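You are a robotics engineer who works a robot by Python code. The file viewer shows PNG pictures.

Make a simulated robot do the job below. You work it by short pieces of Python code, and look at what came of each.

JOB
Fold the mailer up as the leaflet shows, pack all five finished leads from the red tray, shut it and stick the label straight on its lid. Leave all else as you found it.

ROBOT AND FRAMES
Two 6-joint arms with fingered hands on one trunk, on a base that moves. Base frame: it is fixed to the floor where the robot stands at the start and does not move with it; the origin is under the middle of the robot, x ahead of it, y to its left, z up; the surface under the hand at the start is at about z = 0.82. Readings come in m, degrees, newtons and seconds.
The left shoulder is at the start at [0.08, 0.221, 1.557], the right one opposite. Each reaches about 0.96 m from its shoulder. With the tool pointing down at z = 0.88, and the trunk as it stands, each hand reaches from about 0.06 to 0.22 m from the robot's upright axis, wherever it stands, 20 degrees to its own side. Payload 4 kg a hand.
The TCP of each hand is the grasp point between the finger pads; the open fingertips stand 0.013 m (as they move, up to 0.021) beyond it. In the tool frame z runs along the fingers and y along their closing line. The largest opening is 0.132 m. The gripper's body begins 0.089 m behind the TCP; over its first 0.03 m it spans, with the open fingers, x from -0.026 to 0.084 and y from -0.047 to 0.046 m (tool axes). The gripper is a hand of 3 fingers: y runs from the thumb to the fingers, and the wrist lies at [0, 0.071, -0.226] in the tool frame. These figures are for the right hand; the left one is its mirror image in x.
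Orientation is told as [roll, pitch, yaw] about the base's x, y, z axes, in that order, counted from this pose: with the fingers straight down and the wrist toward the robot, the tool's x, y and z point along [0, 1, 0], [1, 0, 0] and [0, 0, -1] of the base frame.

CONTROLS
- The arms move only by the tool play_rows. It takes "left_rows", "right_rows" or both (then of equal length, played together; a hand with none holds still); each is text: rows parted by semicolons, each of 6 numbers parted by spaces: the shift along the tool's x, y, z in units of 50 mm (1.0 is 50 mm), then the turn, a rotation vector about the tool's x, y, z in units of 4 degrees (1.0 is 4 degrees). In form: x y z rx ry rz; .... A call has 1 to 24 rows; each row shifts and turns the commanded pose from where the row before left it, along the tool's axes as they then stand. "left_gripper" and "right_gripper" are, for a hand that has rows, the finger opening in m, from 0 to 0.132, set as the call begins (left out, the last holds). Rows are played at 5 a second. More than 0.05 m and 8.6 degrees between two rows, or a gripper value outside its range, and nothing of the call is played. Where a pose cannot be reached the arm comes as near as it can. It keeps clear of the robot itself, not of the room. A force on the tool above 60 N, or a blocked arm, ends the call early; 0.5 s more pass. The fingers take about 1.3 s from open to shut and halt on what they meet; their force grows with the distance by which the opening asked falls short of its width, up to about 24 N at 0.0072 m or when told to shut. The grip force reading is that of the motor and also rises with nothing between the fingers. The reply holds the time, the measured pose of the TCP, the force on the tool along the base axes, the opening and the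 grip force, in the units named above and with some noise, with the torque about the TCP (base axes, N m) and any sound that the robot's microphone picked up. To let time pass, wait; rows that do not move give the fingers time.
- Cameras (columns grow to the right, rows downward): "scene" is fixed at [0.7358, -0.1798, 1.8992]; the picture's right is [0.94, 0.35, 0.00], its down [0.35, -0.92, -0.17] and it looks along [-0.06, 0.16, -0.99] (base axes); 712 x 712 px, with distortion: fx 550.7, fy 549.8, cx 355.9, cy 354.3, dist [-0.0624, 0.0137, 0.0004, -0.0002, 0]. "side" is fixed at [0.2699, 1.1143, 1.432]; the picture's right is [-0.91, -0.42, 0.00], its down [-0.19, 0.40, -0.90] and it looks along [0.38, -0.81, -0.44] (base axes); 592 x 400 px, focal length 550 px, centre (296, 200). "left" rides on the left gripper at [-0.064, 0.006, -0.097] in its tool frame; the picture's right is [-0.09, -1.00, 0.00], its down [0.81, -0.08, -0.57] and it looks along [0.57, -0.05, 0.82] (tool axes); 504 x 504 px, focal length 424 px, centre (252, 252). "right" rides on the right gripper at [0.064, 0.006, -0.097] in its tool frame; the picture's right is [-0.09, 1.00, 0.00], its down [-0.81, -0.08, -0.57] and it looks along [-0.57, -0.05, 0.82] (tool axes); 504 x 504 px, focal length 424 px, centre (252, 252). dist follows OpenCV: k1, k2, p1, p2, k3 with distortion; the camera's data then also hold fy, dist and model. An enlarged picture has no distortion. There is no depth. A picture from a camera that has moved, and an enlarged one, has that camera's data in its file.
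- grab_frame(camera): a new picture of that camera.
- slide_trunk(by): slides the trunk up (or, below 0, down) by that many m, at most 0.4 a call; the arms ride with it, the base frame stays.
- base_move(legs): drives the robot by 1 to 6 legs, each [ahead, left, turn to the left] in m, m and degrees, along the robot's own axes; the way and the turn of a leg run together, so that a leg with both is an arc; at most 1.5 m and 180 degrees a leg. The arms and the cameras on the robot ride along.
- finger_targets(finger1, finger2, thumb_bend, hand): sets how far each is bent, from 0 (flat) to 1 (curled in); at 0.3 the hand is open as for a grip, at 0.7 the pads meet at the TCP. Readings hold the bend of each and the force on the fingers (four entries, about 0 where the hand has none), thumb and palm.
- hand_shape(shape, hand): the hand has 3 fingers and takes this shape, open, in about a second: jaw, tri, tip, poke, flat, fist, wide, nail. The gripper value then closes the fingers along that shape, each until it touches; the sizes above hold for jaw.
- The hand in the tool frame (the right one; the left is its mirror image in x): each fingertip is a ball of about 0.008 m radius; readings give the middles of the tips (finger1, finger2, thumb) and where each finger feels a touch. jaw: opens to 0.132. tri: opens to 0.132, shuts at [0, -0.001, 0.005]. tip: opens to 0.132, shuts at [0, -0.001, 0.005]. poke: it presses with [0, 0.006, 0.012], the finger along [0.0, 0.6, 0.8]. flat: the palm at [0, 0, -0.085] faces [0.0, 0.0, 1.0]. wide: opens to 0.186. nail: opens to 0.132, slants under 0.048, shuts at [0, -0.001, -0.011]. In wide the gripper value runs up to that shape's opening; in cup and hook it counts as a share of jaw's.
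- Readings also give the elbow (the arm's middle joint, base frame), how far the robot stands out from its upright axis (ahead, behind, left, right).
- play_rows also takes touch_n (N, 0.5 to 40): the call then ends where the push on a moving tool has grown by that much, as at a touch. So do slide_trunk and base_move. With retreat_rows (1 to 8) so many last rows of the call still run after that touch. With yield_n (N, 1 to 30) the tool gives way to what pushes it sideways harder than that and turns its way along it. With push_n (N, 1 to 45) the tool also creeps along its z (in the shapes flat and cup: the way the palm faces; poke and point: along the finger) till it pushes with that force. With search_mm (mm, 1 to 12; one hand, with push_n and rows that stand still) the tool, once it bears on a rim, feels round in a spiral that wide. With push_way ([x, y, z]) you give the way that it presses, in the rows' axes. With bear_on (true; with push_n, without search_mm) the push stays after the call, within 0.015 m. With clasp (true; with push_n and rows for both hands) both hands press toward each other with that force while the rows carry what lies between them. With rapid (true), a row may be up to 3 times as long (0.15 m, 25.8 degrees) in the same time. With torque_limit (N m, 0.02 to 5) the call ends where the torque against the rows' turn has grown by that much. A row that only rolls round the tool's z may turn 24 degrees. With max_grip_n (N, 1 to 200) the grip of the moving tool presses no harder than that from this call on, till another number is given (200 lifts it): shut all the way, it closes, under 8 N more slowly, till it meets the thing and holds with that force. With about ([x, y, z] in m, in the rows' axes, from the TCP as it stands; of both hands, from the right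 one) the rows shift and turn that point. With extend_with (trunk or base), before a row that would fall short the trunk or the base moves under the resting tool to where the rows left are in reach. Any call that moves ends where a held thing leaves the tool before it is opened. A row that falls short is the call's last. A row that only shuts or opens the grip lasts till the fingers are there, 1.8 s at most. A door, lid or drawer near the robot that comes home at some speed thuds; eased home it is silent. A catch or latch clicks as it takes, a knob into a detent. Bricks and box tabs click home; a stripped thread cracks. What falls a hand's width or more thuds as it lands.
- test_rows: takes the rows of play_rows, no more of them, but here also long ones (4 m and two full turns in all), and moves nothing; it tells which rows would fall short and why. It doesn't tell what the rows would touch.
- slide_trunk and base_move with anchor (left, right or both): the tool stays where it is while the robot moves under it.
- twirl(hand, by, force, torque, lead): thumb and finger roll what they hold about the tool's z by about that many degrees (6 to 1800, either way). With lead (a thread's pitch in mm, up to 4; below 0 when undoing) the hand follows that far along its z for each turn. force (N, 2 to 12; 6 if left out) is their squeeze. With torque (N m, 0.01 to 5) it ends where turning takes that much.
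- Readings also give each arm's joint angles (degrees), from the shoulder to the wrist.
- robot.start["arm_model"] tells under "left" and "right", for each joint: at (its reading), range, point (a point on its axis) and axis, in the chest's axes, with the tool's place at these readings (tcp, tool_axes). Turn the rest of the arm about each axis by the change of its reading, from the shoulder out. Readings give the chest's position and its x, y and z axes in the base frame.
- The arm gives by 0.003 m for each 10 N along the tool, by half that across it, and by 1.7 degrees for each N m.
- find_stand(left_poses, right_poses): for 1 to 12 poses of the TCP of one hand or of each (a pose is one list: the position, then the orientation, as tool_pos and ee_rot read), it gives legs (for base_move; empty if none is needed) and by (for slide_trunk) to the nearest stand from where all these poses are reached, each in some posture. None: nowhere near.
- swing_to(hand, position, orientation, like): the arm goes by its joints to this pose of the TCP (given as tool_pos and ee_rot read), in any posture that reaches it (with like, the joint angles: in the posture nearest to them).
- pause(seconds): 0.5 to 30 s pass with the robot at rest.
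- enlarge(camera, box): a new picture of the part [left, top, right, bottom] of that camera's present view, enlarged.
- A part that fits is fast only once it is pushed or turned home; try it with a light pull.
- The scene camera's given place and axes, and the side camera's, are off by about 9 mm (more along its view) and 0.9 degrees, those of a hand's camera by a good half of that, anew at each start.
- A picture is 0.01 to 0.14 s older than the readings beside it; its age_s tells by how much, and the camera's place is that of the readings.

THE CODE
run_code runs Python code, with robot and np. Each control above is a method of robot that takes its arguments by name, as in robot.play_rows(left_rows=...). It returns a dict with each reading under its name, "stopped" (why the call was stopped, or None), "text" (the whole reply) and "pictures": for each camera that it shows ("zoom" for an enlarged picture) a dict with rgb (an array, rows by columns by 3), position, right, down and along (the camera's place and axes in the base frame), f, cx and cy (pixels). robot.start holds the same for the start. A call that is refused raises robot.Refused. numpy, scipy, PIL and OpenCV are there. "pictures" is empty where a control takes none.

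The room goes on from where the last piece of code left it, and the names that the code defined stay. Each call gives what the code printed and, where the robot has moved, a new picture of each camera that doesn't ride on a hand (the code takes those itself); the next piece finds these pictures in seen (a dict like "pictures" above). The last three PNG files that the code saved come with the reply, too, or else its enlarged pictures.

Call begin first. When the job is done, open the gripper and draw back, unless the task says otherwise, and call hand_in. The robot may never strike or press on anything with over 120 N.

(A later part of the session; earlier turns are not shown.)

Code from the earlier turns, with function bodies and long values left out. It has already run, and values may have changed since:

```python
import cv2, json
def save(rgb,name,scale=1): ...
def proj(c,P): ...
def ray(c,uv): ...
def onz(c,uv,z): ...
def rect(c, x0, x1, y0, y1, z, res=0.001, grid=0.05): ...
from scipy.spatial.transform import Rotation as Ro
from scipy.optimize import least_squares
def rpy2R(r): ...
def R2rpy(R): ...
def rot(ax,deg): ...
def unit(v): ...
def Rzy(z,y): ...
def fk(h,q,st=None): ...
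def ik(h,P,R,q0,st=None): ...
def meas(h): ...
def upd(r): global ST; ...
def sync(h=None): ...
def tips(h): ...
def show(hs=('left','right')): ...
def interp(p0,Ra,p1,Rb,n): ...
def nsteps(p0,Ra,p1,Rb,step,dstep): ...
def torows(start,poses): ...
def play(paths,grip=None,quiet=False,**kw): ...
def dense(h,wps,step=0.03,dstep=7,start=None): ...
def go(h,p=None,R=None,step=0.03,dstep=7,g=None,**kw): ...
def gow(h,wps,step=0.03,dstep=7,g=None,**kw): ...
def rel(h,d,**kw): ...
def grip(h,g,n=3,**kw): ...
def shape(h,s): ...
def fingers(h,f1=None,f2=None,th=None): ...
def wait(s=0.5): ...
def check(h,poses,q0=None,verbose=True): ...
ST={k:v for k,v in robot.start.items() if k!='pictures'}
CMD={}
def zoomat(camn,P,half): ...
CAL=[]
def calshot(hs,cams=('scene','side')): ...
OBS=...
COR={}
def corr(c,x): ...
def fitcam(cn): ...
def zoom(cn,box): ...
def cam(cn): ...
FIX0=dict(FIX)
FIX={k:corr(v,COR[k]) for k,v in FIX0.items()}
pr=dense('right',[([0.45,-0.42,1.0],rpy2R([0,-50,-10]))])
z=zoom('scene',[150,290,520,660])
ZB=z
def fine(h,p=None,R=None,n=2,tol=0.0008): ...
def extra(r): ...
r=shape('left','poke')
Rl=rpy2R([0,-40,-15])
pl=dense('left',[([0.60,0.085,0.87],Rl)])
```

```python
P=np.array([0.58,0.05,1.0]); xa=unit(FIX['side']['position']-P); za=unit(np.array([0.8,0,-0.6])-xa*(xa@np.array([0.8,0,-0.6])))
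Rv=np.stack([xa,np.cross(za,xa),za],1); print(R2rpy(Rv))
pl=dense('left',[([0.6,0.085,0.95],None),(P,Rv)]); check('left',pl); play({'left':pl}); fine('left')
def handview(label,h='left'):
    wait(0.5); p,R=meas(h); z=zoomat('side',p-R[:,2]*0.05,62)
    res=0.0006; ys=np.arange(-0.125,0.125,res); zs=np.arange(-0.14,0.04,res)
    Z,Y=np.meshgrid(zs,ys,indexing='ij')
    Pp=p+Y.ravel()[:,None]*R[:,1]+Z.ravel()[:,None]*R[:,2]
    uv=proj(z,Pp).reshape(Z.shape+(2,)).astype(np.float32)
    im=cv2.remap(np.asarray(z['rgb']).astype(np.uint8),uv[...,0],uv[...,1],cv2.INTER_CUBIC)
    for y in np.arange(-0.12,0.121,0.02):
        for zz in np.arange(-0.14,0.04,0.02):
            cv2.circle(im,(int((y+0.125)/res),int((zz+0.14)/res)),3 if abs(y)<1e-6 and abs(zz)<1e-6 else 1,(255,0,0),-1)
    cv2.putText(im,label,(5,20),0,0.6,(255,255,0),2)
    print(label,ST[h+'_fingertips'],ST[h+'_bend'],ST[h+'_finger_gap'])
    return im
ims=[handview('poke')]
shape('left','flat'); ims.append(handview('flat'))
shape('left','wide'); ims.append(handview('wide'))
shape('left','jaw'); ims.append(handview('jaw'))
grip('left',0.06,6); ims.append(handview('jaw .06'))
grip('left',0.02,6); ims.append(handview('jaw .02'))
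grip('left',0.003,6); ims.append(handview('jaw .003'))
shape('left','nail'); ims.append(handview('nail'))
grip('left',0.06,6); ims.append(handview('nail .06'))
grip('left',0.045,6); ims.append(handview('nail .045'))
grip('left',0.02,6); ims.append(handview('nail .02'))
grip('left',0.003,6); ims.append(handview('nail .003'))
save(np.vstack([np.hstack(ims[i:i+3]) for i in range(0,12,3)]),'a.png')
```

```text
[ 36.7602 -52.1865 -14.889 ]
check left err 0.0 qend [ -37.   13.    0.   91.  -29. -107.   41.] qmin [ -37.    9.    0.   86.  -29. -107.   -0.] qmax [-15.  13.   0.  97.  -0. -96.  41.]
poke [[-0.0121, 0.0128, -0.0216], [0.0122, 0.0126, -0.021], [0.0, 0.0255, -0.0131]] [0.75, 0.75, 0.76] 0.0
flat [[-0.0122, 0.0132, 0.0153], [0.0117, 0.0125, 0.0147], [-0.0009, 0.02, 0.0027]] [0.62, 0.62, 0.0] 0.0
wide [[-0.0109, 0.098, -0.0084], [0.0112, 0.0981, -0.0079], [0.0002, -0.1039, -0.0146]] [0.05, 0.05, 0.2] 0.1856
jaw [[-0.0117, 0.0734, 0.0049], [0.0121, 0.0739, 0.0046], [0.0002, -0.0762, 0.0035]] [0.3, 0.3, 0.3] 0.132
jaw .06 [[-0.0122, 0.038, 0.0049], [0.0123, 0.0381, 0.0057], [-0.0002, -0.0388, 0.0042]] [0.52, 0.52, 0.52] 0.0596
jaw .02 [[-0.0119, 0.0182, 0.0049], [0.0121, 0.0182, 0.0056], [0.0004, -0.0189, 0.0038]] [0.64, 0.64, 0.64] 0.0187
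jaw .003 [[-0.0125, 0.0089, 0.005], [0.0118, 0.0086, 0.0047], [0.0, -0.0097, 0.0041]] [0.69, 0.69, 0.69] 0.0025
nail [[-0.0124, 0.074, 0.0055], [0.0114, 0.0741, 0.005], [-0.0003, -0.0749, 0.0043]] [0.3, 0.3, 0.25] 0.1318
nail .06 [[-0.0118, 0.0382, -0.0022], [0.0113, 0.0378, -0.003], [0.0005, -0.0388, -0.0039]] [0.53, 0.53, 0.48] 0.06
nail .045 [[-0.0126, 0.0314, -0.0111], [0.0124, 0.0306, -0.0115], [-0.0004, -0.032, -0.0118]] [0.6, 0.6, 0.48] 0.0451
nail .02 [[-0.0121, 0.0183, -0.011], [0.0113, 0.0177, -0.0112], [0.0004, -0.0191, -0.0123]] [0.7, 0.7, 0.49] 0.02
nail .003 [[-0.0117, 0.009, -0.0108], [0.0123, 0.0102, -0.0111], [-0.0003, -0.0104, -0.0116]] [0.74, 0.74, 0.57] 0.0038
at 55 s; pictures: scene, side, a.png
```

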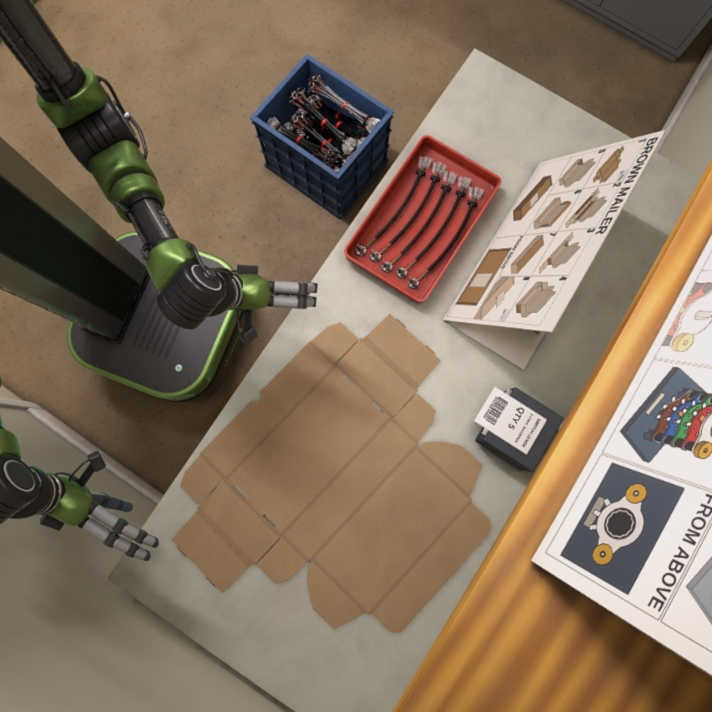

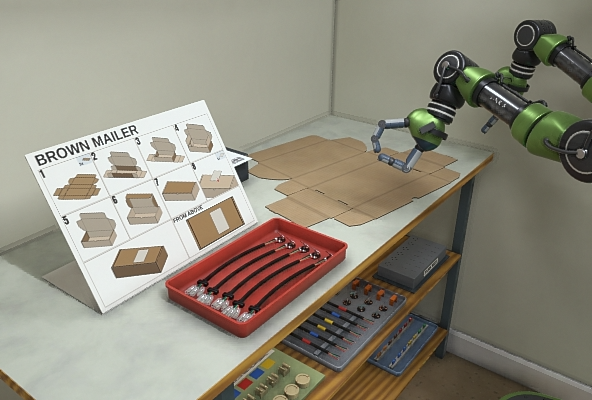

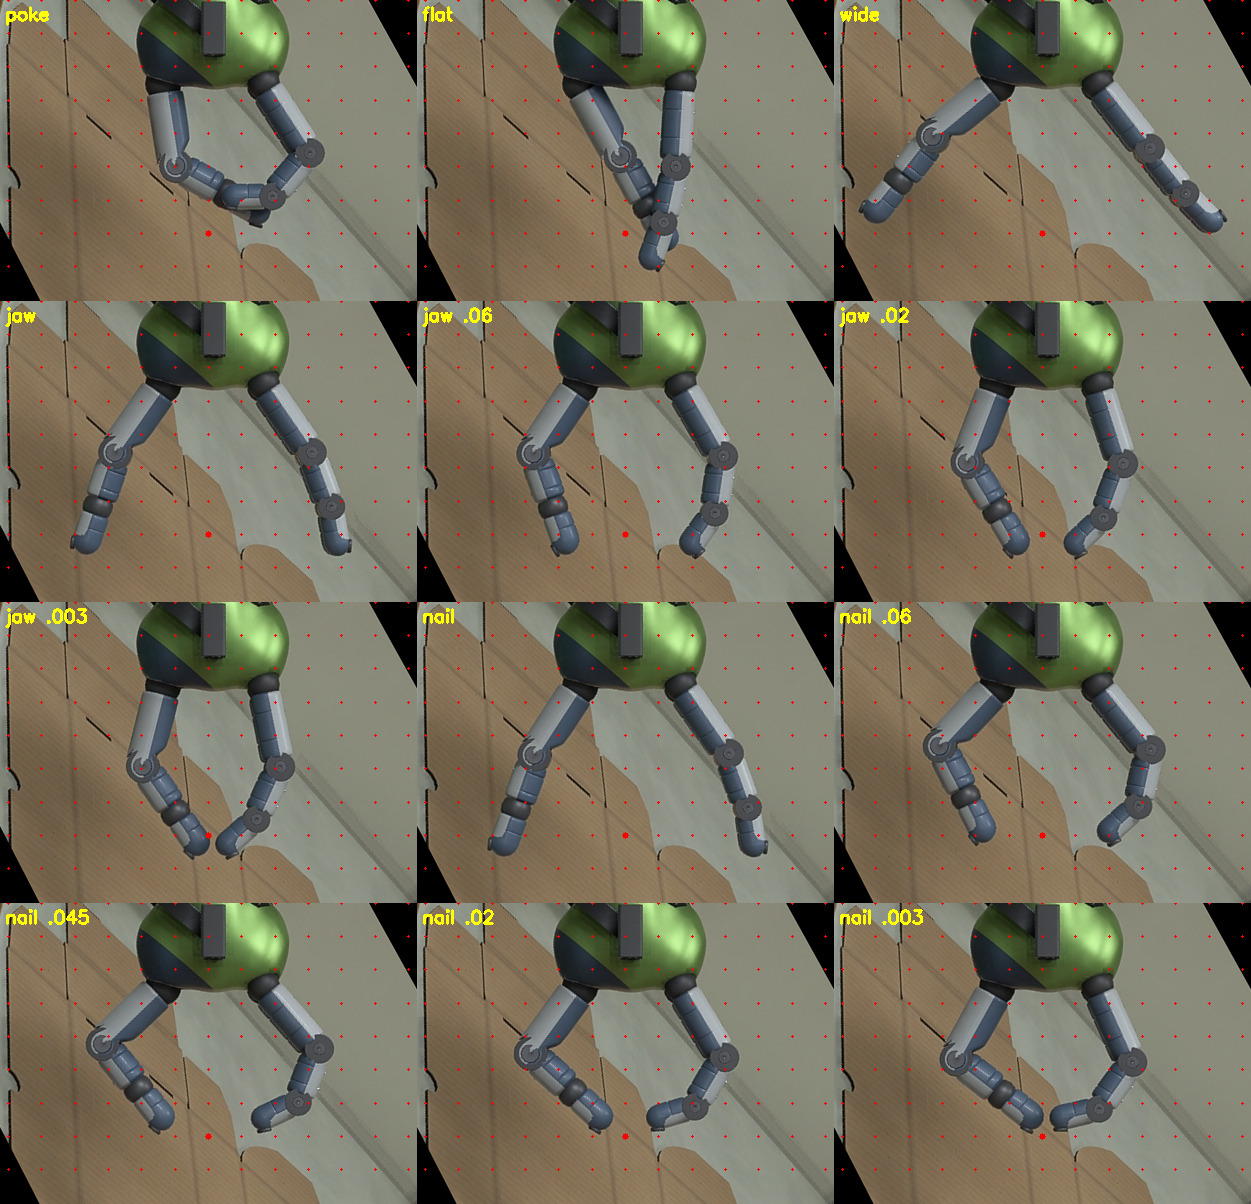

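```python
shape('left','flat')
Rl=rpy2R([0,-25,-15]); TIPF=np.array([0,0.013,0.015])
def tcp_for(pt,R,off): return np.array(pt,float)-R@np.array(off,float)
def probe(h,dz=0.03,n=2.0):
    r=rel(h,[0,0,-dz],step=0.002,touch_n=n); wait(0.5); T=tips(h)
    print('tips z',T[:,2]-0.008,'F',ST[h+'_mean force'],'ff',ST[h+'_finger forces'],'at',T[:2].mean(0)); return T
pl=dense('left',[(tcp_for([0.60,0.08,0.90],Rl,TIPF),Rl),(tcp_for([0.60,0.08,0.845],Rl,TIPF),Rl)]); check('left',pl); play({'left':pl}); fine('left')
probe('left'); print(ST['text'])
rel('left',[0,0,0.02]); go('left',tcp_for([0.64,-0.10,0.845],Rl,TIPF),Rl); fine('left')
probe('left'); rel('left',[0,0,0.02])
go('left',tcp_for([0.72,-0.15,0.845],Rl,TIPF),Rl); fine('left'); probe('left'); rel('left',[0,0,0.05])
```

```text
check left err 0.0 qend [ -15.   18.    0.   71.    0. -104.    0.] qmin [ -34.   12.    0.   71.  -24. -113.    0.] qmax [ -15.   18.    0.   92.    0. -104.   35.]
  > stopped in row 13 (left hand): the force on the tool changed by as much as was asked; the commanded pose now lies on the row's line, as far along as the tool got
  STOPPED: stopped in row 13 (left hand): the force on the tool changed by as much as was asked; the commanded pose now lies on the row's line, as far along as the tool got
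tips z [0.8182 0.819  0.8316] F [0.51, -0.1, 0.87] ff [0.0, 0.1, 0.0, 0.0, 0.0, 0.0] at [0.613  0.0782 0.8266]
t: 63.7
left_tool_pos: [0.5847, 0.0858, 0.831]
left_ee_rot: [0.3, -24.7, -14.8]
left_ft_force: [-0.2, -0.2, 1.3]
left_mean force: [0.51, -0.1, 0.87]
left_moment: [0.01, -0.01, 0.02]
left_finger_gap: 0.0001
left_gripper_force: 0.1
left_shape: flat
left_bend: [0.56, 0.56, 0.0]
left_finger forces: [0.0, 0.1, 0.0, 0.0, 0.0, 0.0]
left_fingertips: [[-0.0125, 0.0242, 0.0164], [0.0121, 0.0254, 0.0161], [-0.0002, 0.0228, 0.001]]
left_joint angles: [-15.3, 18.1, 0.0, 67.0, -0.2, -100.2, 0.8]
left_elbow: [0.2258, 0.1778, 1.1337]
right_tool_pos: [0.4537, -0.4163, 1.0017]
right_ee_rot: [-0.2, -49.9, -10.4]
right_ft_force: [0.5, 1.4, 0.1]
right_mean force: [-0.07, 0.03, 0.1]
right_moment: [-0.01, -0.03, 0.0]
right_finger_gap: 0.1319
right_gripper_force: 0.1
right_shape: jaw
right_bend: [0.3, 0.3, 0.27]
right_finger forces: [0.0, 0.1, 0.0, 0.0, 0.0, 0.0]
right_fingertips: [[0.0112, 0.0726, 0.005], [-0.0118, 0.0729, 0.004], [0.0004, -0.0756, 0.0043]]
right_joint angles: [34.7, -10.6, 0.0, 123.5, 4.1, -103.6, -22.9]
right_elbow: [0.0568, -0.2026, 1.1055]
trunk travel left (down, up): [-0.732, 0.108]
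robot x, y, heading: [-0.0011, -0.0032, 0.2]
stands out: [0.627, 0.29, 0.308, 0.448]
chest position: [0.0025, -0.001, 1.479]
chest axes: [[1.0, 0.0, -0.0019], [0.0, 1.0, 0.0006], [0.0019, -0.0006, 1.0]]
  > left hand out of reach, approached as far as the arm can: row 10 (row 10: the arm is stretched; short by 0.003 m and 0.0 degrees)
  STOPPED: None
tips z [0.8224 0.8233 0.8358] F [0.1, 0.13, 0.4] ff [0.0, 0.0, 0.0, 0.1, 0.1, 0.0] at [ 0.6502 -0.1033  0.8309]
  > left hand out of reach, approached as far as the arm can: row 1 (row 1: the arm is stretched; short by 0.01 m and 0.0 degrees)
  STOPPED: None
  > left hand out of reach, approached as far as the arm can: row 3 (row 3: the arm is stretched; short by 0.004 m and 0.0 degrees)
  STOPPED: None
tips z [0.8405 0.8414 0.8539] F [0.2, 0.33, -0.12] ff [0.0, 0.0, 0.0, 0.0, 0.0, 0.0] at [ 0.6608 -0.1104  0.849 ]
at 77 s; pictures: scene, side
```

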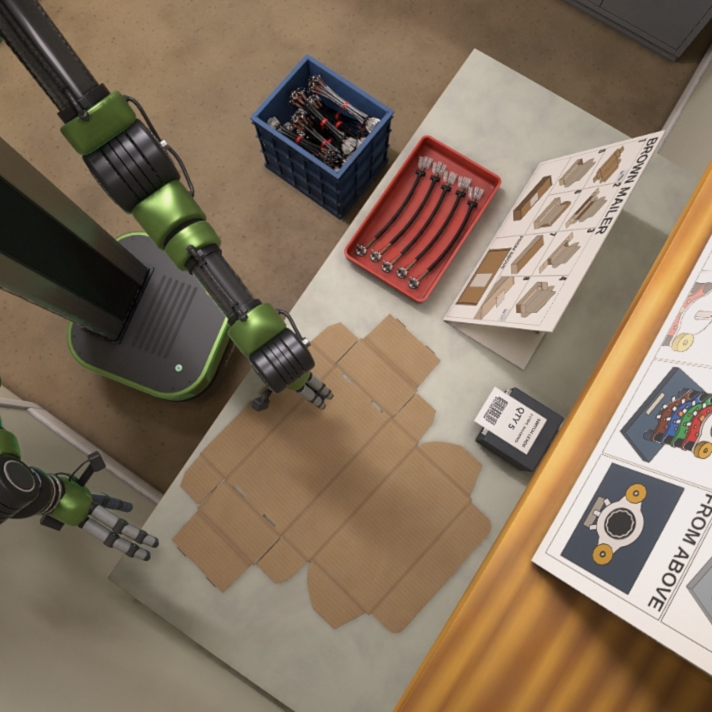

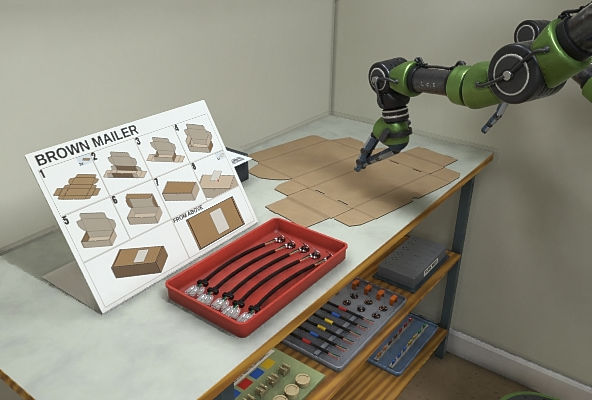

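```python
print(ST['left_fingertips'],ST['left_bend'])
go('left',[0.50,0.10,1.0],rpy2R([0,-50,-10])); wait(0.5); print(ST['left_fingertips'],ST['left_bend'])
ZT=0.819; ZC=0.822
c4=[(718,284),(931,484),(511,932),(297,714)]
C4=np.array([onz(ZB,(u/2-0.25,v/2-0.25),ZC) for u,v in c4]); print(C4)
ctr=C4.mean(0); xb=unit((C4[1]-C4[0]+C4[2]-C4[3])); yb=unit(C4[0]-C4[3]+C4[1]-C4[2]); print(ctr,np.degrees(np.arctan2(xb[1],xb[0])),np.degrees(np.arctan2(yb[1],yb[0]))-90)
th=np.arctan2(yb[1],yb[0])-np.pi/2
def rectb(c,o,th,x0,x1,y0,y1,z,res=0.0005,grid=0.02,lab=0.04):
    xs=np.arange(x1,x0,-res); ys=np.arange(y1,y0,-res)
    X,Y=np.meshgrid(xs,ys,indexing='ij'); cs,sn=np.cos(th),np.sin(th)
    uv=proj(c,np.stack([o[0]+cs*X.ravel()-sn*Y.ravel(),o[1]+sn*X.ravel()+cs*Y.ravel(),np.full(X.size,z)],1)).reshape(X.shape+(2,)).astype(np.float32)
    im=cv2.remap(np.asarray(c['rgb']).astype(np.uint8),uv[...,0],uv[...,1],cv2.INTER_CUBIC)
    if grid:
        for x in np.arange(np.ceil(x0/grid)*grid,x1,grid):
            for y in np.arange(np.ceil(y0/grid)*grid,y1,grid):
                cv2.circle(im,(int(round((y1-y)/res)),int(round((x1-x)/res))),1,(0,0,255),-1)
        for x in np.arange(np.ceil(x0/lab)*lab,x1,lab):
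            cv2.putText(im,'%d'%round(x*1000),(2,int(round((x1-x)/res))+4),0,0.4,(0,0,255),1)
        for y in np.arange(np.ceil(y0/lab)*lab,y1,lab):
            cv2.putText(im,'%d'%round(y*1000),(int(round((y1-y)/res))-12,12),0,0.4,(0,0,255),1)
    return im
save(rectb(ZB,ctr,th,-0.17,0.38,-0.33,0.33,ZC),'a.png')
S=cam('scene')
for nm,uv,z in [('tblFL',(475,49),ZT),('tblFR',(110,578),ZT),('tblR2',(290,710),ZT),('basefront',(244,310),0.2),('basefront2',(205,385),0.2),('basefront',(244,310),0.1)]: print(nm,onz(S,uv,z))
```

```text
[[-0.0125, 0.0242, 0.0164], [0.0121, 0.0254, 0.0161], [-0.0002, 0.0228, 0.001]] [0.56, 0.56, 0.0]
[[-0.0125, 0.0242, 0.0164], [0.0121, 0.0254, 0.0161], [-0.0002, 0.0228, 0.001]] [0.56, 0.56, 0.0]
[[ 0.6464 -0.0287  0.822 ]
 [ 0.7896 -0.0889  0.822 ]
 [ 0.6666 -0.377   0.822 ]
 [ 0.5228 -0.3153  0.822 ]]
[ 0.6563 -0.2025  0.822 ] -23.01529200878137 -23.21806839560142
tblFL [0.6829 0.7697 0.819 ]
tblFR [ 0.3869 -0.5704  0.819 ]
tblR2 [ 0.798  -0.6676  0.819 ]
basefront [0.2555 0.1158 0.2   ]
basefront2 [ 0.2332 -0.152   0.2   ]
basefront [0.2275 0.1326 0.1   ]
at 80 s; pictures: scene, side, a.png
```

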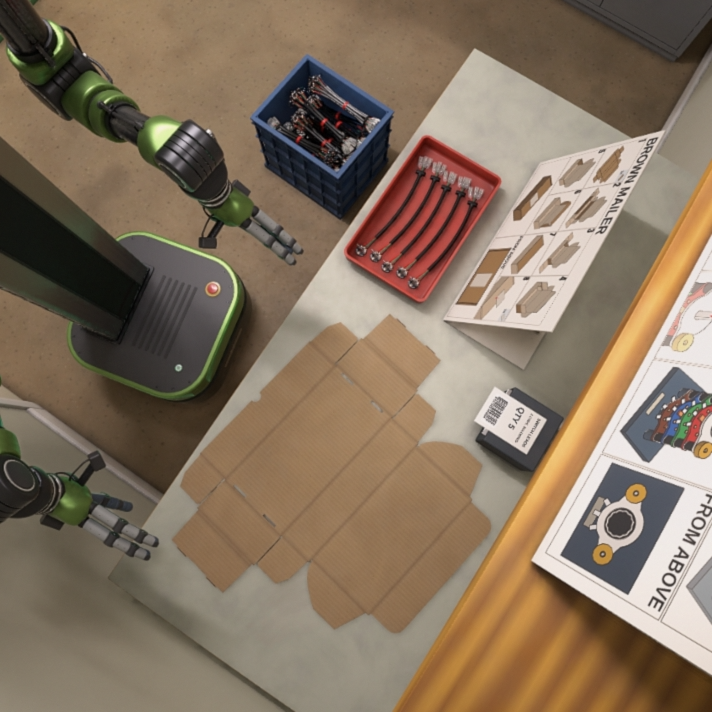

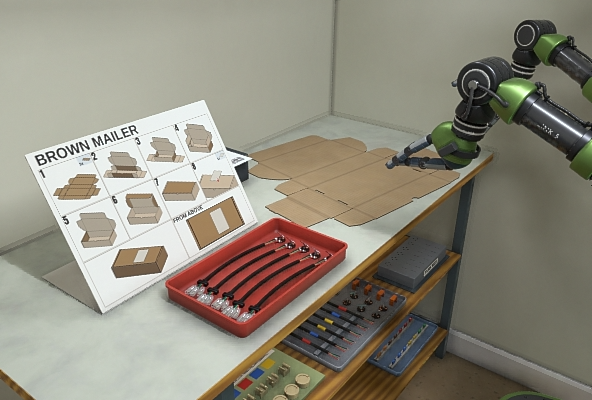

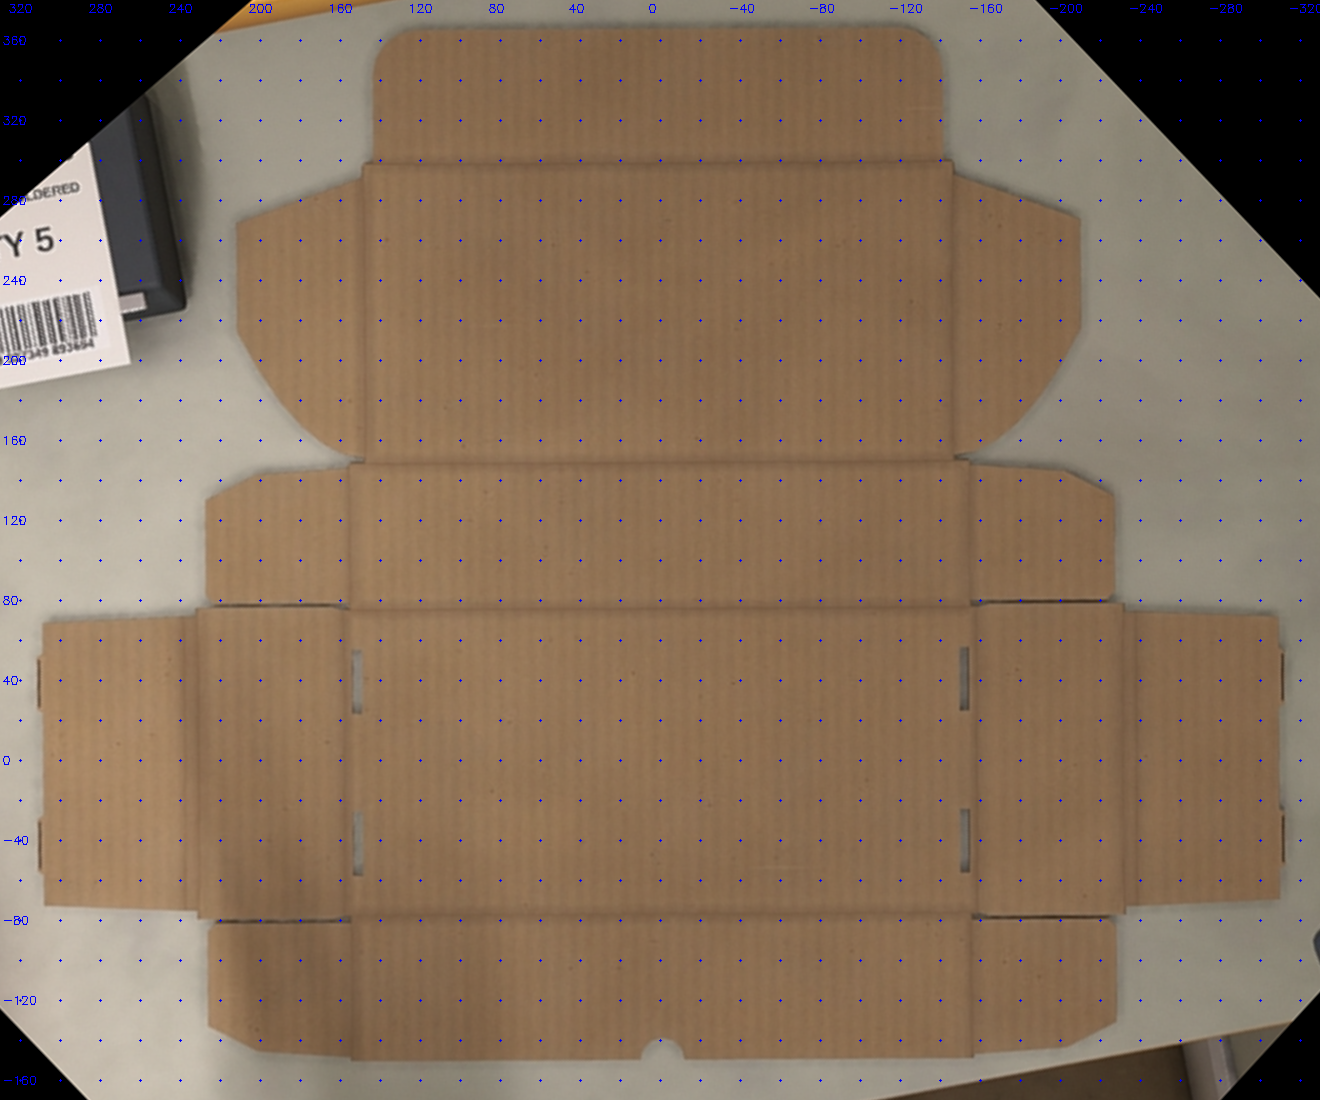

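```python
shape('left','jaw')
pl=dense('left',[([0.45,0.16,1.0],rpy2R([0,-50,0]))]); pr=dense('right',[([0.45,-0.20,1.0],rpy2R([0,-50,0]))])
check('left',pl);check('right',pr); play({'left':pl,'right':pr})
r=upd(robot.base_move(legs=[[0,0,-12.5],[0.15,-0.02,0]])); print(extra(r)); wait(1); sync(); show(); print(ST['robot x, y, heading'],ST['stands out'],ST['chest position'])
CAL0,OBS0,COR0=CAL,OBS,dict(COR); CAL=[]
save(calshot(['left','right']),'a.png')
```

```text
check left err 0.0 qend [ -14.  -18.    0.  129.   -2. -102.   13.] qmin [ -17.  -18.    0.  124.   -2. -103.   10.] qmax [ -14.  -12.    0.  129.   -2. -102.   13.]
check right err 0.0 qend [  -5.  -19.    0.  130.   -1. -101.    4.] qmin [  -5.  -19.    0.  124.   -1. -103.  -20.] qmax [  31.  -12.    0.  130.    4. -101.    4.]

left p [0.6187 0.0099 1.0012] rpy [-0.5, -49.8, -12.3] F [-0.3, -0.5, -0.5] gap 0.1318 gf 0.0 ff [0.0, 0.1, 0.1, 0.1, 0.1, 0.0] q [-12.8, -18.7, 0.0, 130.0, -1.9, -101.6, 12.1]
right p [ 0.5424 -0.3458  1.0011] rpy [0.2, -49.9, -12.7] F [0.3, 0.8, 0.3] gap 0.1319 gf 0.1 ff [0.0, 0.0, 0.0, 0.1, 0.1, 0.0] q [-4.9, -19.5, 0.0, 130.5, -0.8, -101.1, 4.9]
[0.1458, -0.0508, -12.5] [0.513, 0.29, 0.307, 0.298] [0.1444, -0.0535, 1.4807]
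0 left scene [[142.0, 265.0], [237.0, 114.0]]
1 left scene [[189.0, 190.0]]
2 left side [[224.0, 176.0], [155.0, 204.0]]
3 left side [[189.0, 189.0]]
4 right scene [[245.0, 114.0], [136.0, 268.0]]
5 right scene [[191.0, 189.0]]
6 right side [[166.0, 203.0], [215.0, 179.0]]
7 right side [[190.0, 190.0]]
at 87 s; pictures: scene, side, a.png
```

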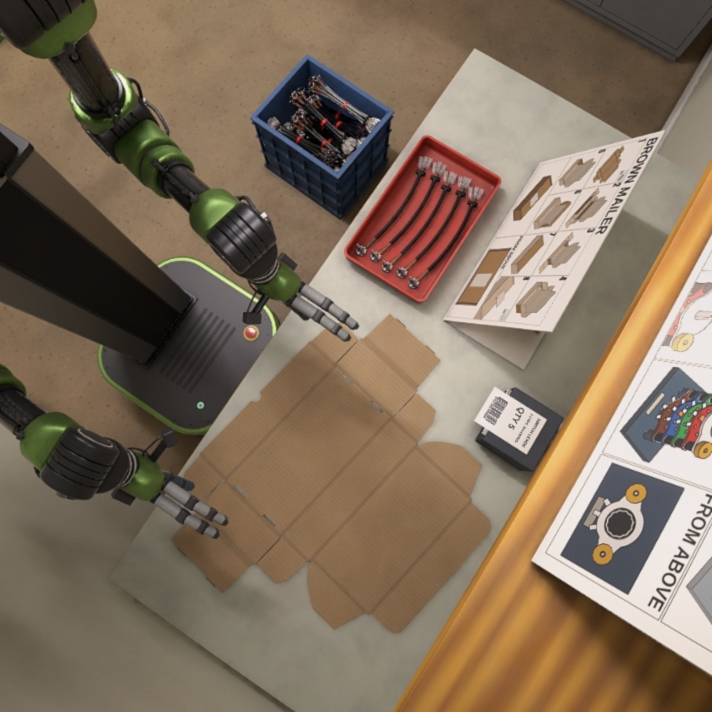

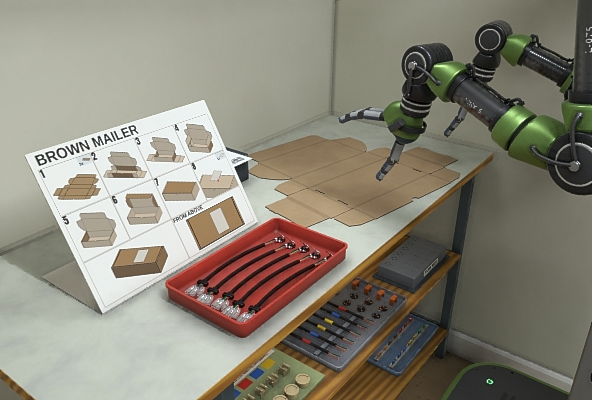

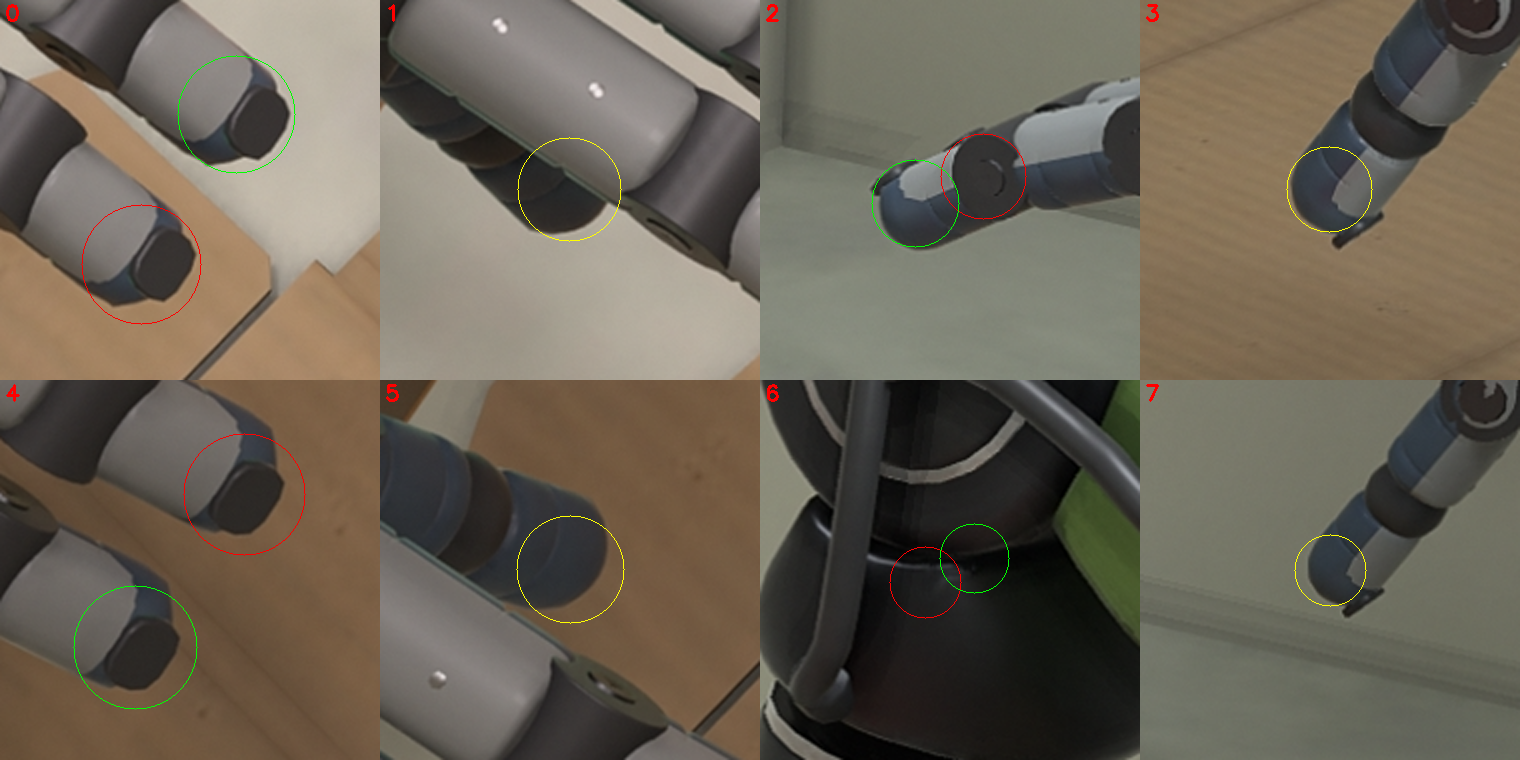

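```python
OBS={0:[(128,247),(224,107)],1:[(174,183)],2:[None,(161,205)],3:[(193,186)],4:[(222,95),(118,250)],5:[(173,172)],7:[(195,185)]}
def rig(c,Rm,t):
    c=dict(c); c['position']=Rm@np.array(c['position'])+t
    for k in('right','down','along'): c[k]=Rm@np.array(c[k])
    return c
def d2(x,piv=np.array([0.6,-0.15,0])): Rm=rot([0,0,1],x[2]); return Rm,piv-Rm@piv+np.array([x[0],x[1],0])
def f(x):
    res=[]
    for i,o in OBS.items():
        C=CAL[i]; uv=(proj(rig(C['z'],*d2(x)),C['T'])-[C['x0'],C['y0']])*2
        for a,b in zip(uv,o):
            if b is not None: res+=list(a-b)
    return np.array(res)
s=least_squares(f,np.zeros(3),x_scale=[.001,.001,.1]); print(s.x,s.fun.round())
DRIFT=d2(s.x)
WR=rot([0,0,1],12.5); WT=-WR@np.array([0.1458,-0.0508,0])
def tow(c,cn):
    if cn in COR: c=rig(corr(c,COR[cn]),*DRIFT)
    return rig(c,WR,WT)
def zoom(cn,box): return tow(robot.enlarge(camera=cn,box=[int(b) for b in box])['pictures']['zoom'],cn)
def cam(cn): return tow(robot.grab_frame(camera=cn)['pictures'][cn],cn)
FIX={k:tow(v,k) for k,v in FIX0.items()}
def upd(r):
    global ST
    d={k:v for k,v in r.items() if k!='pictures'}
    for h in('left','right'):
        for k in('_tool_pos','_elbow'):
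            if h+k in d: d[h+k]=(WR@np.array(d[h+k])+WT).round(4).tolist()
        if h+'_ee_rot' in d: d[h+'_ee_rot']=R2rpy(WR@rpy2R(d[h+'_ee_rot'])).round(2).tolist()
        for k in('_ft_force','_mean force','_moment'):
            if h+k in d: d[h+k]=(WR@np.array(d[h+k])).round(2).tolist()
    if 'chest position' in d:
        d['chest position']=(WR@np.array(d['chest position'])+WT).round(4).tolist(); d['chest axes']=(np.array(d['chest axes'])@WR.T).tolist()
    ST={**ST,**d}; return r
wait(0.5); sync(); show(); print(ST['chest position'],ST['chest axes'])
cw=WR@(DRIFT[0]@ctr+DRIFT[1])+WT; thw=np.degrees(th)+0.25+12.5+s.x[2]; print(cw,thw)
BOX=dict(o=np.array([cw[0],cw[1],ZT]),th=thw)
def B(x,y,z=0): return BOX['o']+rot([0,0,1],BOX['th'])@np.array([x,y,z])
def toB(p): return (np.array(p)-BOX['o'])@rot([0,0,1],BOX['th'])
def RB(r,p,y): return rot([0,0,1],BOX['th'])@rpy2R([r,p,y])
save(rect(cam('scene'),0.2,1.05,-0.55,0.7,ZT,0.001,0.1),'a.png')
```

```text
[ 0.0025 -0.001   0.1687] [ 1.  7.  1. -3.  5. -4.  3.  2.  5.  7.  4.  3. -1.  1.  2.  2.  8.  9.]
left p [0.4487 0.1616 1.0011] rpy [-0.5, -49.8, 0.2] F [0.68, 0.15, -0.4] gap 0.1318 gf 0.0 ff [0.0, 0.0, 0.1, 0.1, 0.0, 0.0] q [-12.8, -18.7, 0.0, 130.0, -1.9, -101.6, 12.1]
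right p [ 0.451  -0.2022  1.001 ] rpy [0.2, -49.9, -0.2] F [0.13, -0.59, -0.4] gap 0.1319 gf 0.0 ff [0.1, 0.0, 0.1, 0.1, 0.1, 0.0] q [-4.9, -19.5, 0.0, 130.5, -0.8, -101.1, 4.9]
[-0.0006, -0.0029, 1.4807] [[0.9999736802460026, 0.00013716874772821692, -0.0008], [-0.00013716874772821226, 0.9999736802460026, 0.0], [0.0008243247284835674, -2.2107510273504403e-05, 1.0]]
[ 0.534  -0.0378  0.822 ] -10.29937118710557
at 87 s; pictures: scene, side, a.png
```

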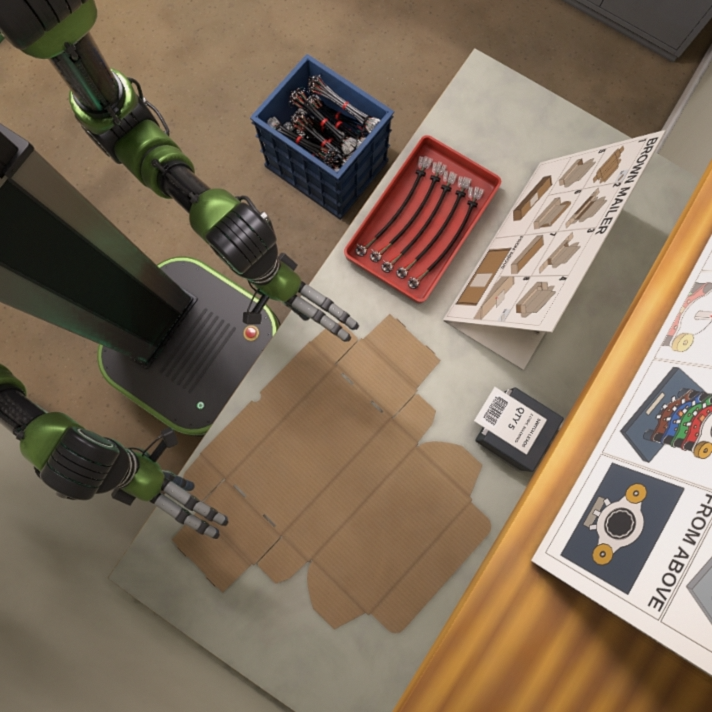

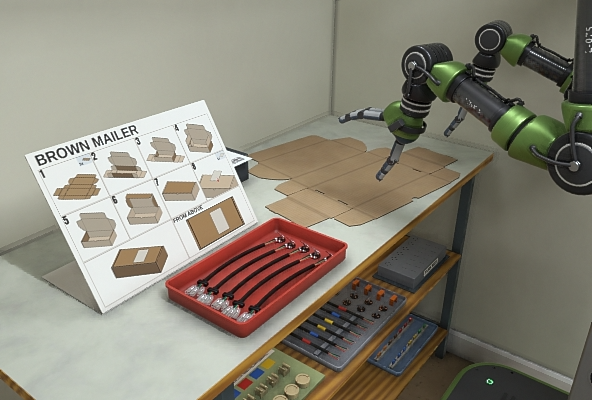

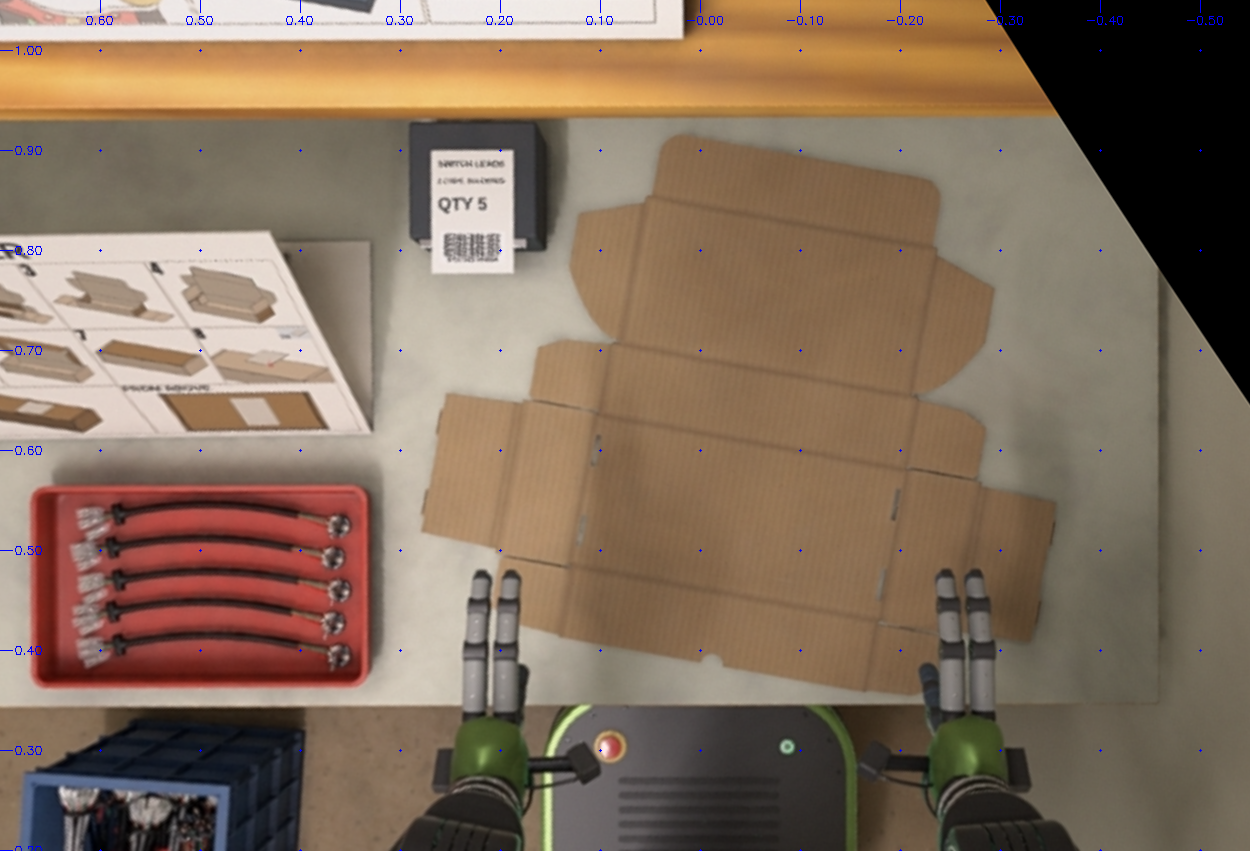

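```python
upd(robot.slide_trunk(by=0.09,anchor='both')); wait(0.5); sync(); show(); print(ST['trunk travel left (down, up)'])
THN=np.array([0,-0.007,-0.001])
for pit in(-12,-20):
  for y in (0.06,0.1):
    R=RB(0,pit,0); check('left',[(tcp_for(B(-0.155,y,0),R,THN),R)]); check('left',[(tcp_for(B(-0.10,y,0.07),R,THN),R)])
for yaw in(-90,-60,60,90):
    R=RB(0,0,yaw); print(yaw); check('right',dense('right',[(B(0.015,-0.09,0.05),R)]))
```

```text
left p [0.449  0.1605 1.0018] rpy [-0.5, -49.8, 0.2] F [-0.78, -0.17, -0.3] gap 0.1318 gf 0.0 ff [0.0, 0.0, 0.0, 0.0, 0.0, 0.0] q [-12.7, -20.5, 0.0, 116.1, -1.8, -85.9, 12.5]
right p [ 0.45   -0.2038  1.0007] rpy [0.2, -49.9, -0.2] F [0.05, 1.14, 0.9] gap 0.1319 gf 0.1 ff [0.1, 0.0, 0.0, 0.0, 0.0, 0.0] q [-4.9, -21.2, 0.0, 116.5, -0.8, -85.4, 5.1]
[-0.822, 0.018]
check left err 0.0 qend [-27.   6.   0.  66.   8. -98.  16.] qmin [-27.   6.   0.  66.   8. -98.  16.] qmax [-27.   6.   0.  66.   8. -98.  16.]
check left err 0.0 qend [ -25.   10.    0.   72.    7. -109.   15.] qmin [ -25.   10.    0.   72.    7. -109.   15.] qmax [ -25.   10.    0.   72.    7. -109.   15.]
check left err 0.0 qend [-21.   4.   0.  68.   5. -99.  10.] qmin [-21.   4.   0.  68.   5. -99.  10.] qmax [-21.   4.   0.  68.   5. -99.  10.]
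check left err 0.0 qend [ -20.    9.    0.   74.    5. -110.   10.] qmin [ -20.    9.    0.   74.    5. -110.   10.] qmax [ -20.    9.    0.   74.    5. -110.   10.]
check left err 0.0 qend [-28.   0.   0.  72.   6. -92.  17.] qmin [-28.   0.   0.  72.   6. -92.  17.] qmax [-28.   0.   0.  72.   6. -92.  17.]
check left err 0.0 qend [ -26.    5.    0.   79.    5. -103.   16.] qmin [ -26.    5.    0.   79.    5. -103.   16.] qmax [ -26.    5.    0.   79.    5. -103.   16.]
check left err 0.0 qend [-22.  -1.   0.  74.   4. -92.  11.] qmin [-22.  -1.   0.  74.   4. -92.  11.] qmax [-22.  -1.   0.  74.   4. -92.  11.]
check left err 0.0 qend [ -20.    4.    0.   81.    4. -104.   10.] qmin [ -20.    4.    0.   81.    4. -104.   10.] qmax [ -20.    4.    0.   81.    4. -104.   10.]
-90
check right err 0.0 qend [ -3.  13.   0.  63.  42. -71.  91.] qmin [ -8. -19.   0.  63.   1. -91.  12.] qmax [ -3.  13.   0. 114.  42. -71.  91.]
-60
check right err 0.0 qend [ -3.  20.   0.  53.  38. -87.  67.] qmin [ -8. -18.   0.  53.   1. -97.  11.] qmax [ -3.  20.   0. 113.  38. -87.  67.]
60
check right err 0.0 qend [ -16.   31.    0.   35.  -21. -100.  -31.] qmin [ -16.  -17.    0.   35.  -21. -107.  -31.] qmax [ -5.  31.   0. 112.  -2. -91.   0.]
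90
check right err 0.0 qend [-19.  24.   0.  47. -34. -93. -55.] qmin [ -19.  -18.    0.   47.  -34. -101.  -55.] qmax [ -5.  24.   0. 114.  -2. -89.  -1.]
at 90 s; pictures: scene, side
```

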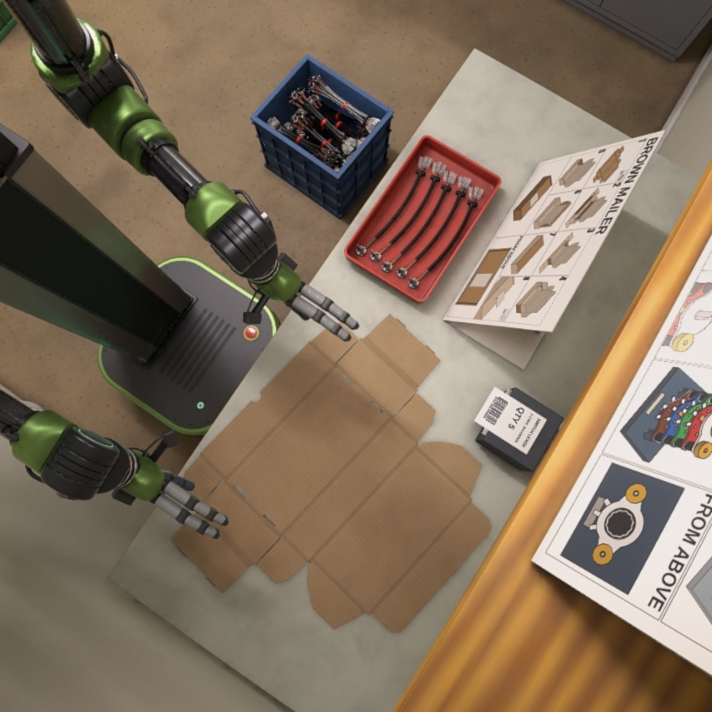

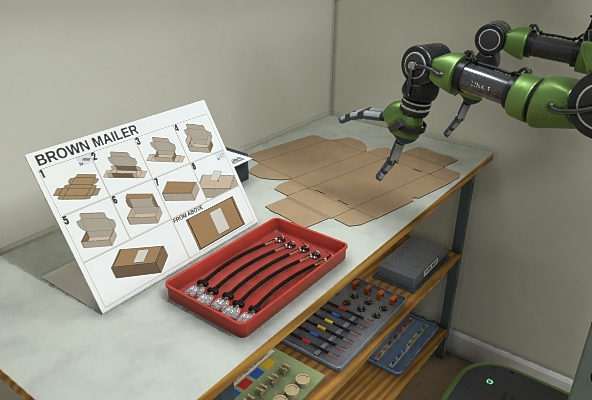

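```python
def hold(h,n=12,**kw):
    r=play({h:[CMD[h]]*5},push_n=n,bear_on=True,**kw); wait(0.5); show(h); print('tips',toB(tips(h)).round(4).tolist(),ST[h+'_mean force'])
Rr=RB(0,0,-90)
go('right',B(0.015,-0.085,0.05),Rr,g=0.08); fine('right'); go('right',B(0.015,-0.085,0.022))
rel('right',[0,0,-0.015],step=0.002,touch_n=3); wait(0.5); print(toB(tips('right')),ST['right_mean force'])
hold('right',12)
shape('left','nail'); Rl=RB(0,-12,0)
go('left',tcp_for(B(-0.162,0.075,0.03),Rl,THN),Rl,g=0.003); fine('left'); wait(1); print(ST['left_fingertips'],ST['left_bend'])
fingers('left',0.2,0.2); wait(0.5); print(ST['left_fingertips'],ST['left_bend'],ST['left_shape'])
save(zoomat('side',B(-0.13,0.075,0.04),45)['rgb'],'a.png',1.5)
```

```text
> stopped in row 5 (right hand): the force on the tool changed by as much as was asked; the commanded pose now lies on the row's line, as far along as the tool got
  STOPPED: stopped in row 5 (right hand): the force on the tool changed by as much as was asked; the commanded pose now lies on the row's line, as far along as the tool got
[[ 0.0274 -0.133   0.0133]
 [ 0.004  -0.1323  0.0131]
 [ 0.0147 -0.0361  0.013 ]] [-0.05, 0.16, 0.31]
  > right_still pressing with: 12 | right_touch: [[0.0119, 0.0509, 0.0134], [-0.0109, 0.0499, 0.0145], [0.0006, -0.054, 0.0132]]
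right p [ 0.5351 -0.124   0.837 ] rpy [-0.2, -0.5, -100.1] F [-3.96, -0.16, 12.6] gap 0.08 gf 0.1 ff [5.4, 3.1, 0.1, 0.0, 3.2, 0.1] q [-4.2, 15.8, 0.0, 53.5, 42.8, -65.3, 87.1]
tips [[0.0285, -0.1337, 0.0136], [0.005, -0.132, 0.0132], [0.0159, -0.0354, 0.0126]] [-3.83, -1.17, 11.82]
  > right_still pressing with: 12 | right_touch: [[0.0115, 0.0485, 0.014], [-0.0114, 0.0465, 0.0136], [-0.0003, -0.0519, 0.0136]]
[[-0.012, 0.0102, -0.0107], [0.0128, 0.0093, -0.0116], [-0.0001, -0.0102, -0.012]] [0.74, 0.74, 0.57]
[[-0.0119, 0.0607, 0.0054], [0.0117, 0.0602, 0.0039], [-0.0001, -0.0102, -0.012]] [0.38, 0.39, 0.57] fingers
at 110 s; pictures: scene, side, a.png
```

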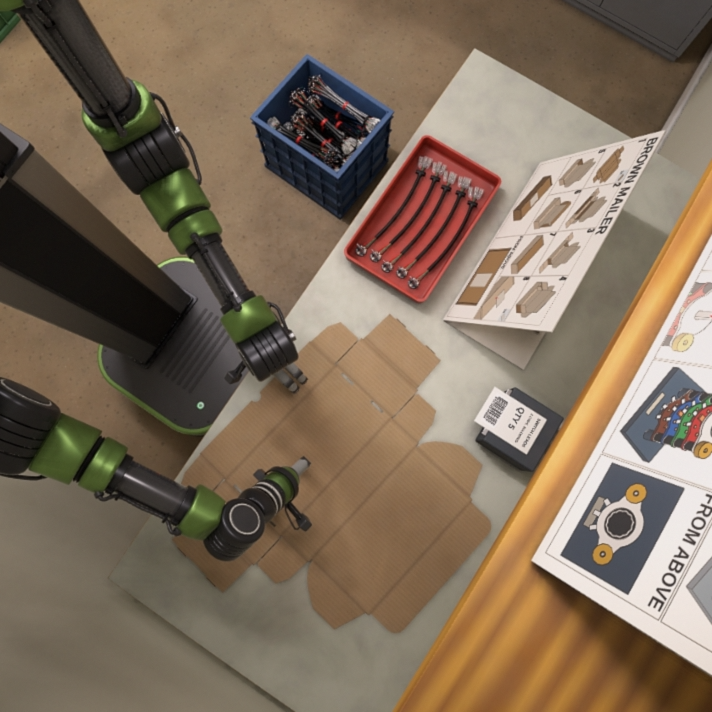

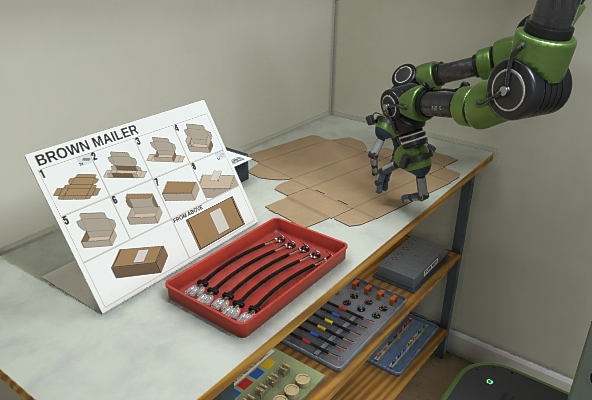

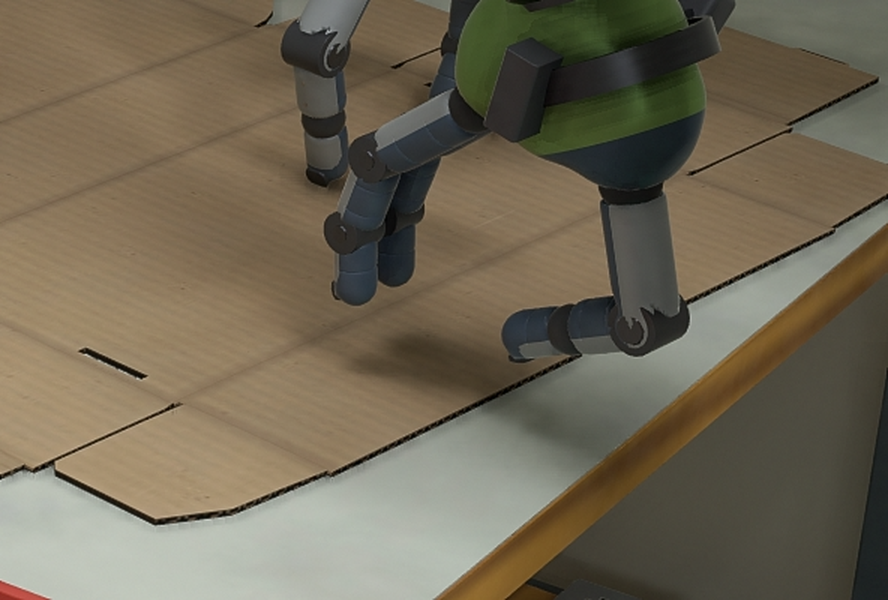

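```python
fingers('left',0.0,0.0); fingers('left',0.0,0.0); wait(0.5); print(ST['left_fingertips'],ST['left_bend'])
go('left',tcp_for(B(-0.162,0.075,0.008),Rl,THN),Rl,quiet=True); wait(0.5); print(ST['left_fingertips'],ST['left_bend'],ST['left_shape'])
rel('left',[0,0,-0.014],step=0.001,touch_n=2.5); wait(0.5); print(toB(tips('left')),ST['left_mean force'],ST.get('left_touch'),ST['left_fingertips'])
save(zoomat('side',B(-0.15,0.075,0.01),33)['rgb'],'a.png',1.5)
```

```text
[[-0.0117, 0.1036, -0.0137], [0.0116, 0.1033, -0.0134], [-0.0001, -0.0102, -0.012]] [0.0, 0.0, 0.57]
[[-0.0117, 0.1036, -0.0137], [0.0116, 0.1033, -0.0134], [-0.0001, -0.0102, -0.012]] [0.0, 0.0, 0.57] fingers
  > left_touch: [-, -, [0.0008, -0.0077, -0.0017]] | right_still pressing with: 12 | right_touch: [[0.0113, 0.0479, 0.0132], [-0.0121, 0.0476, 0.0147], [0.0001, -0.0503, 0.0129]] | stopped in row 9 (left hand): the force on the tool changed by as much as was asked; the commanded pose now lies on the row's line, as far along as the tool got
  STOPPED: stopped in row 9 (left hand): the force on the tool changed by as much as was asked; the commanded pose now lies on the row's line, as far along as the tool got
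[[-0.0565  0.0624  0.0366]
 [-0.0565  0.0857  0.0363]
 [-0.1674  0.0749  0.0113]] [0.19, 0.0, 0.52] [None, None, [0.0, -0.0079, -0.002]] [[-0.0117, 0.1036, -0.0137], [0.0116, 0.1033, -0.0134], [-0.0001, -0.0102, -0.012]]
at 117 s; pictures: scene, side, a.png
```

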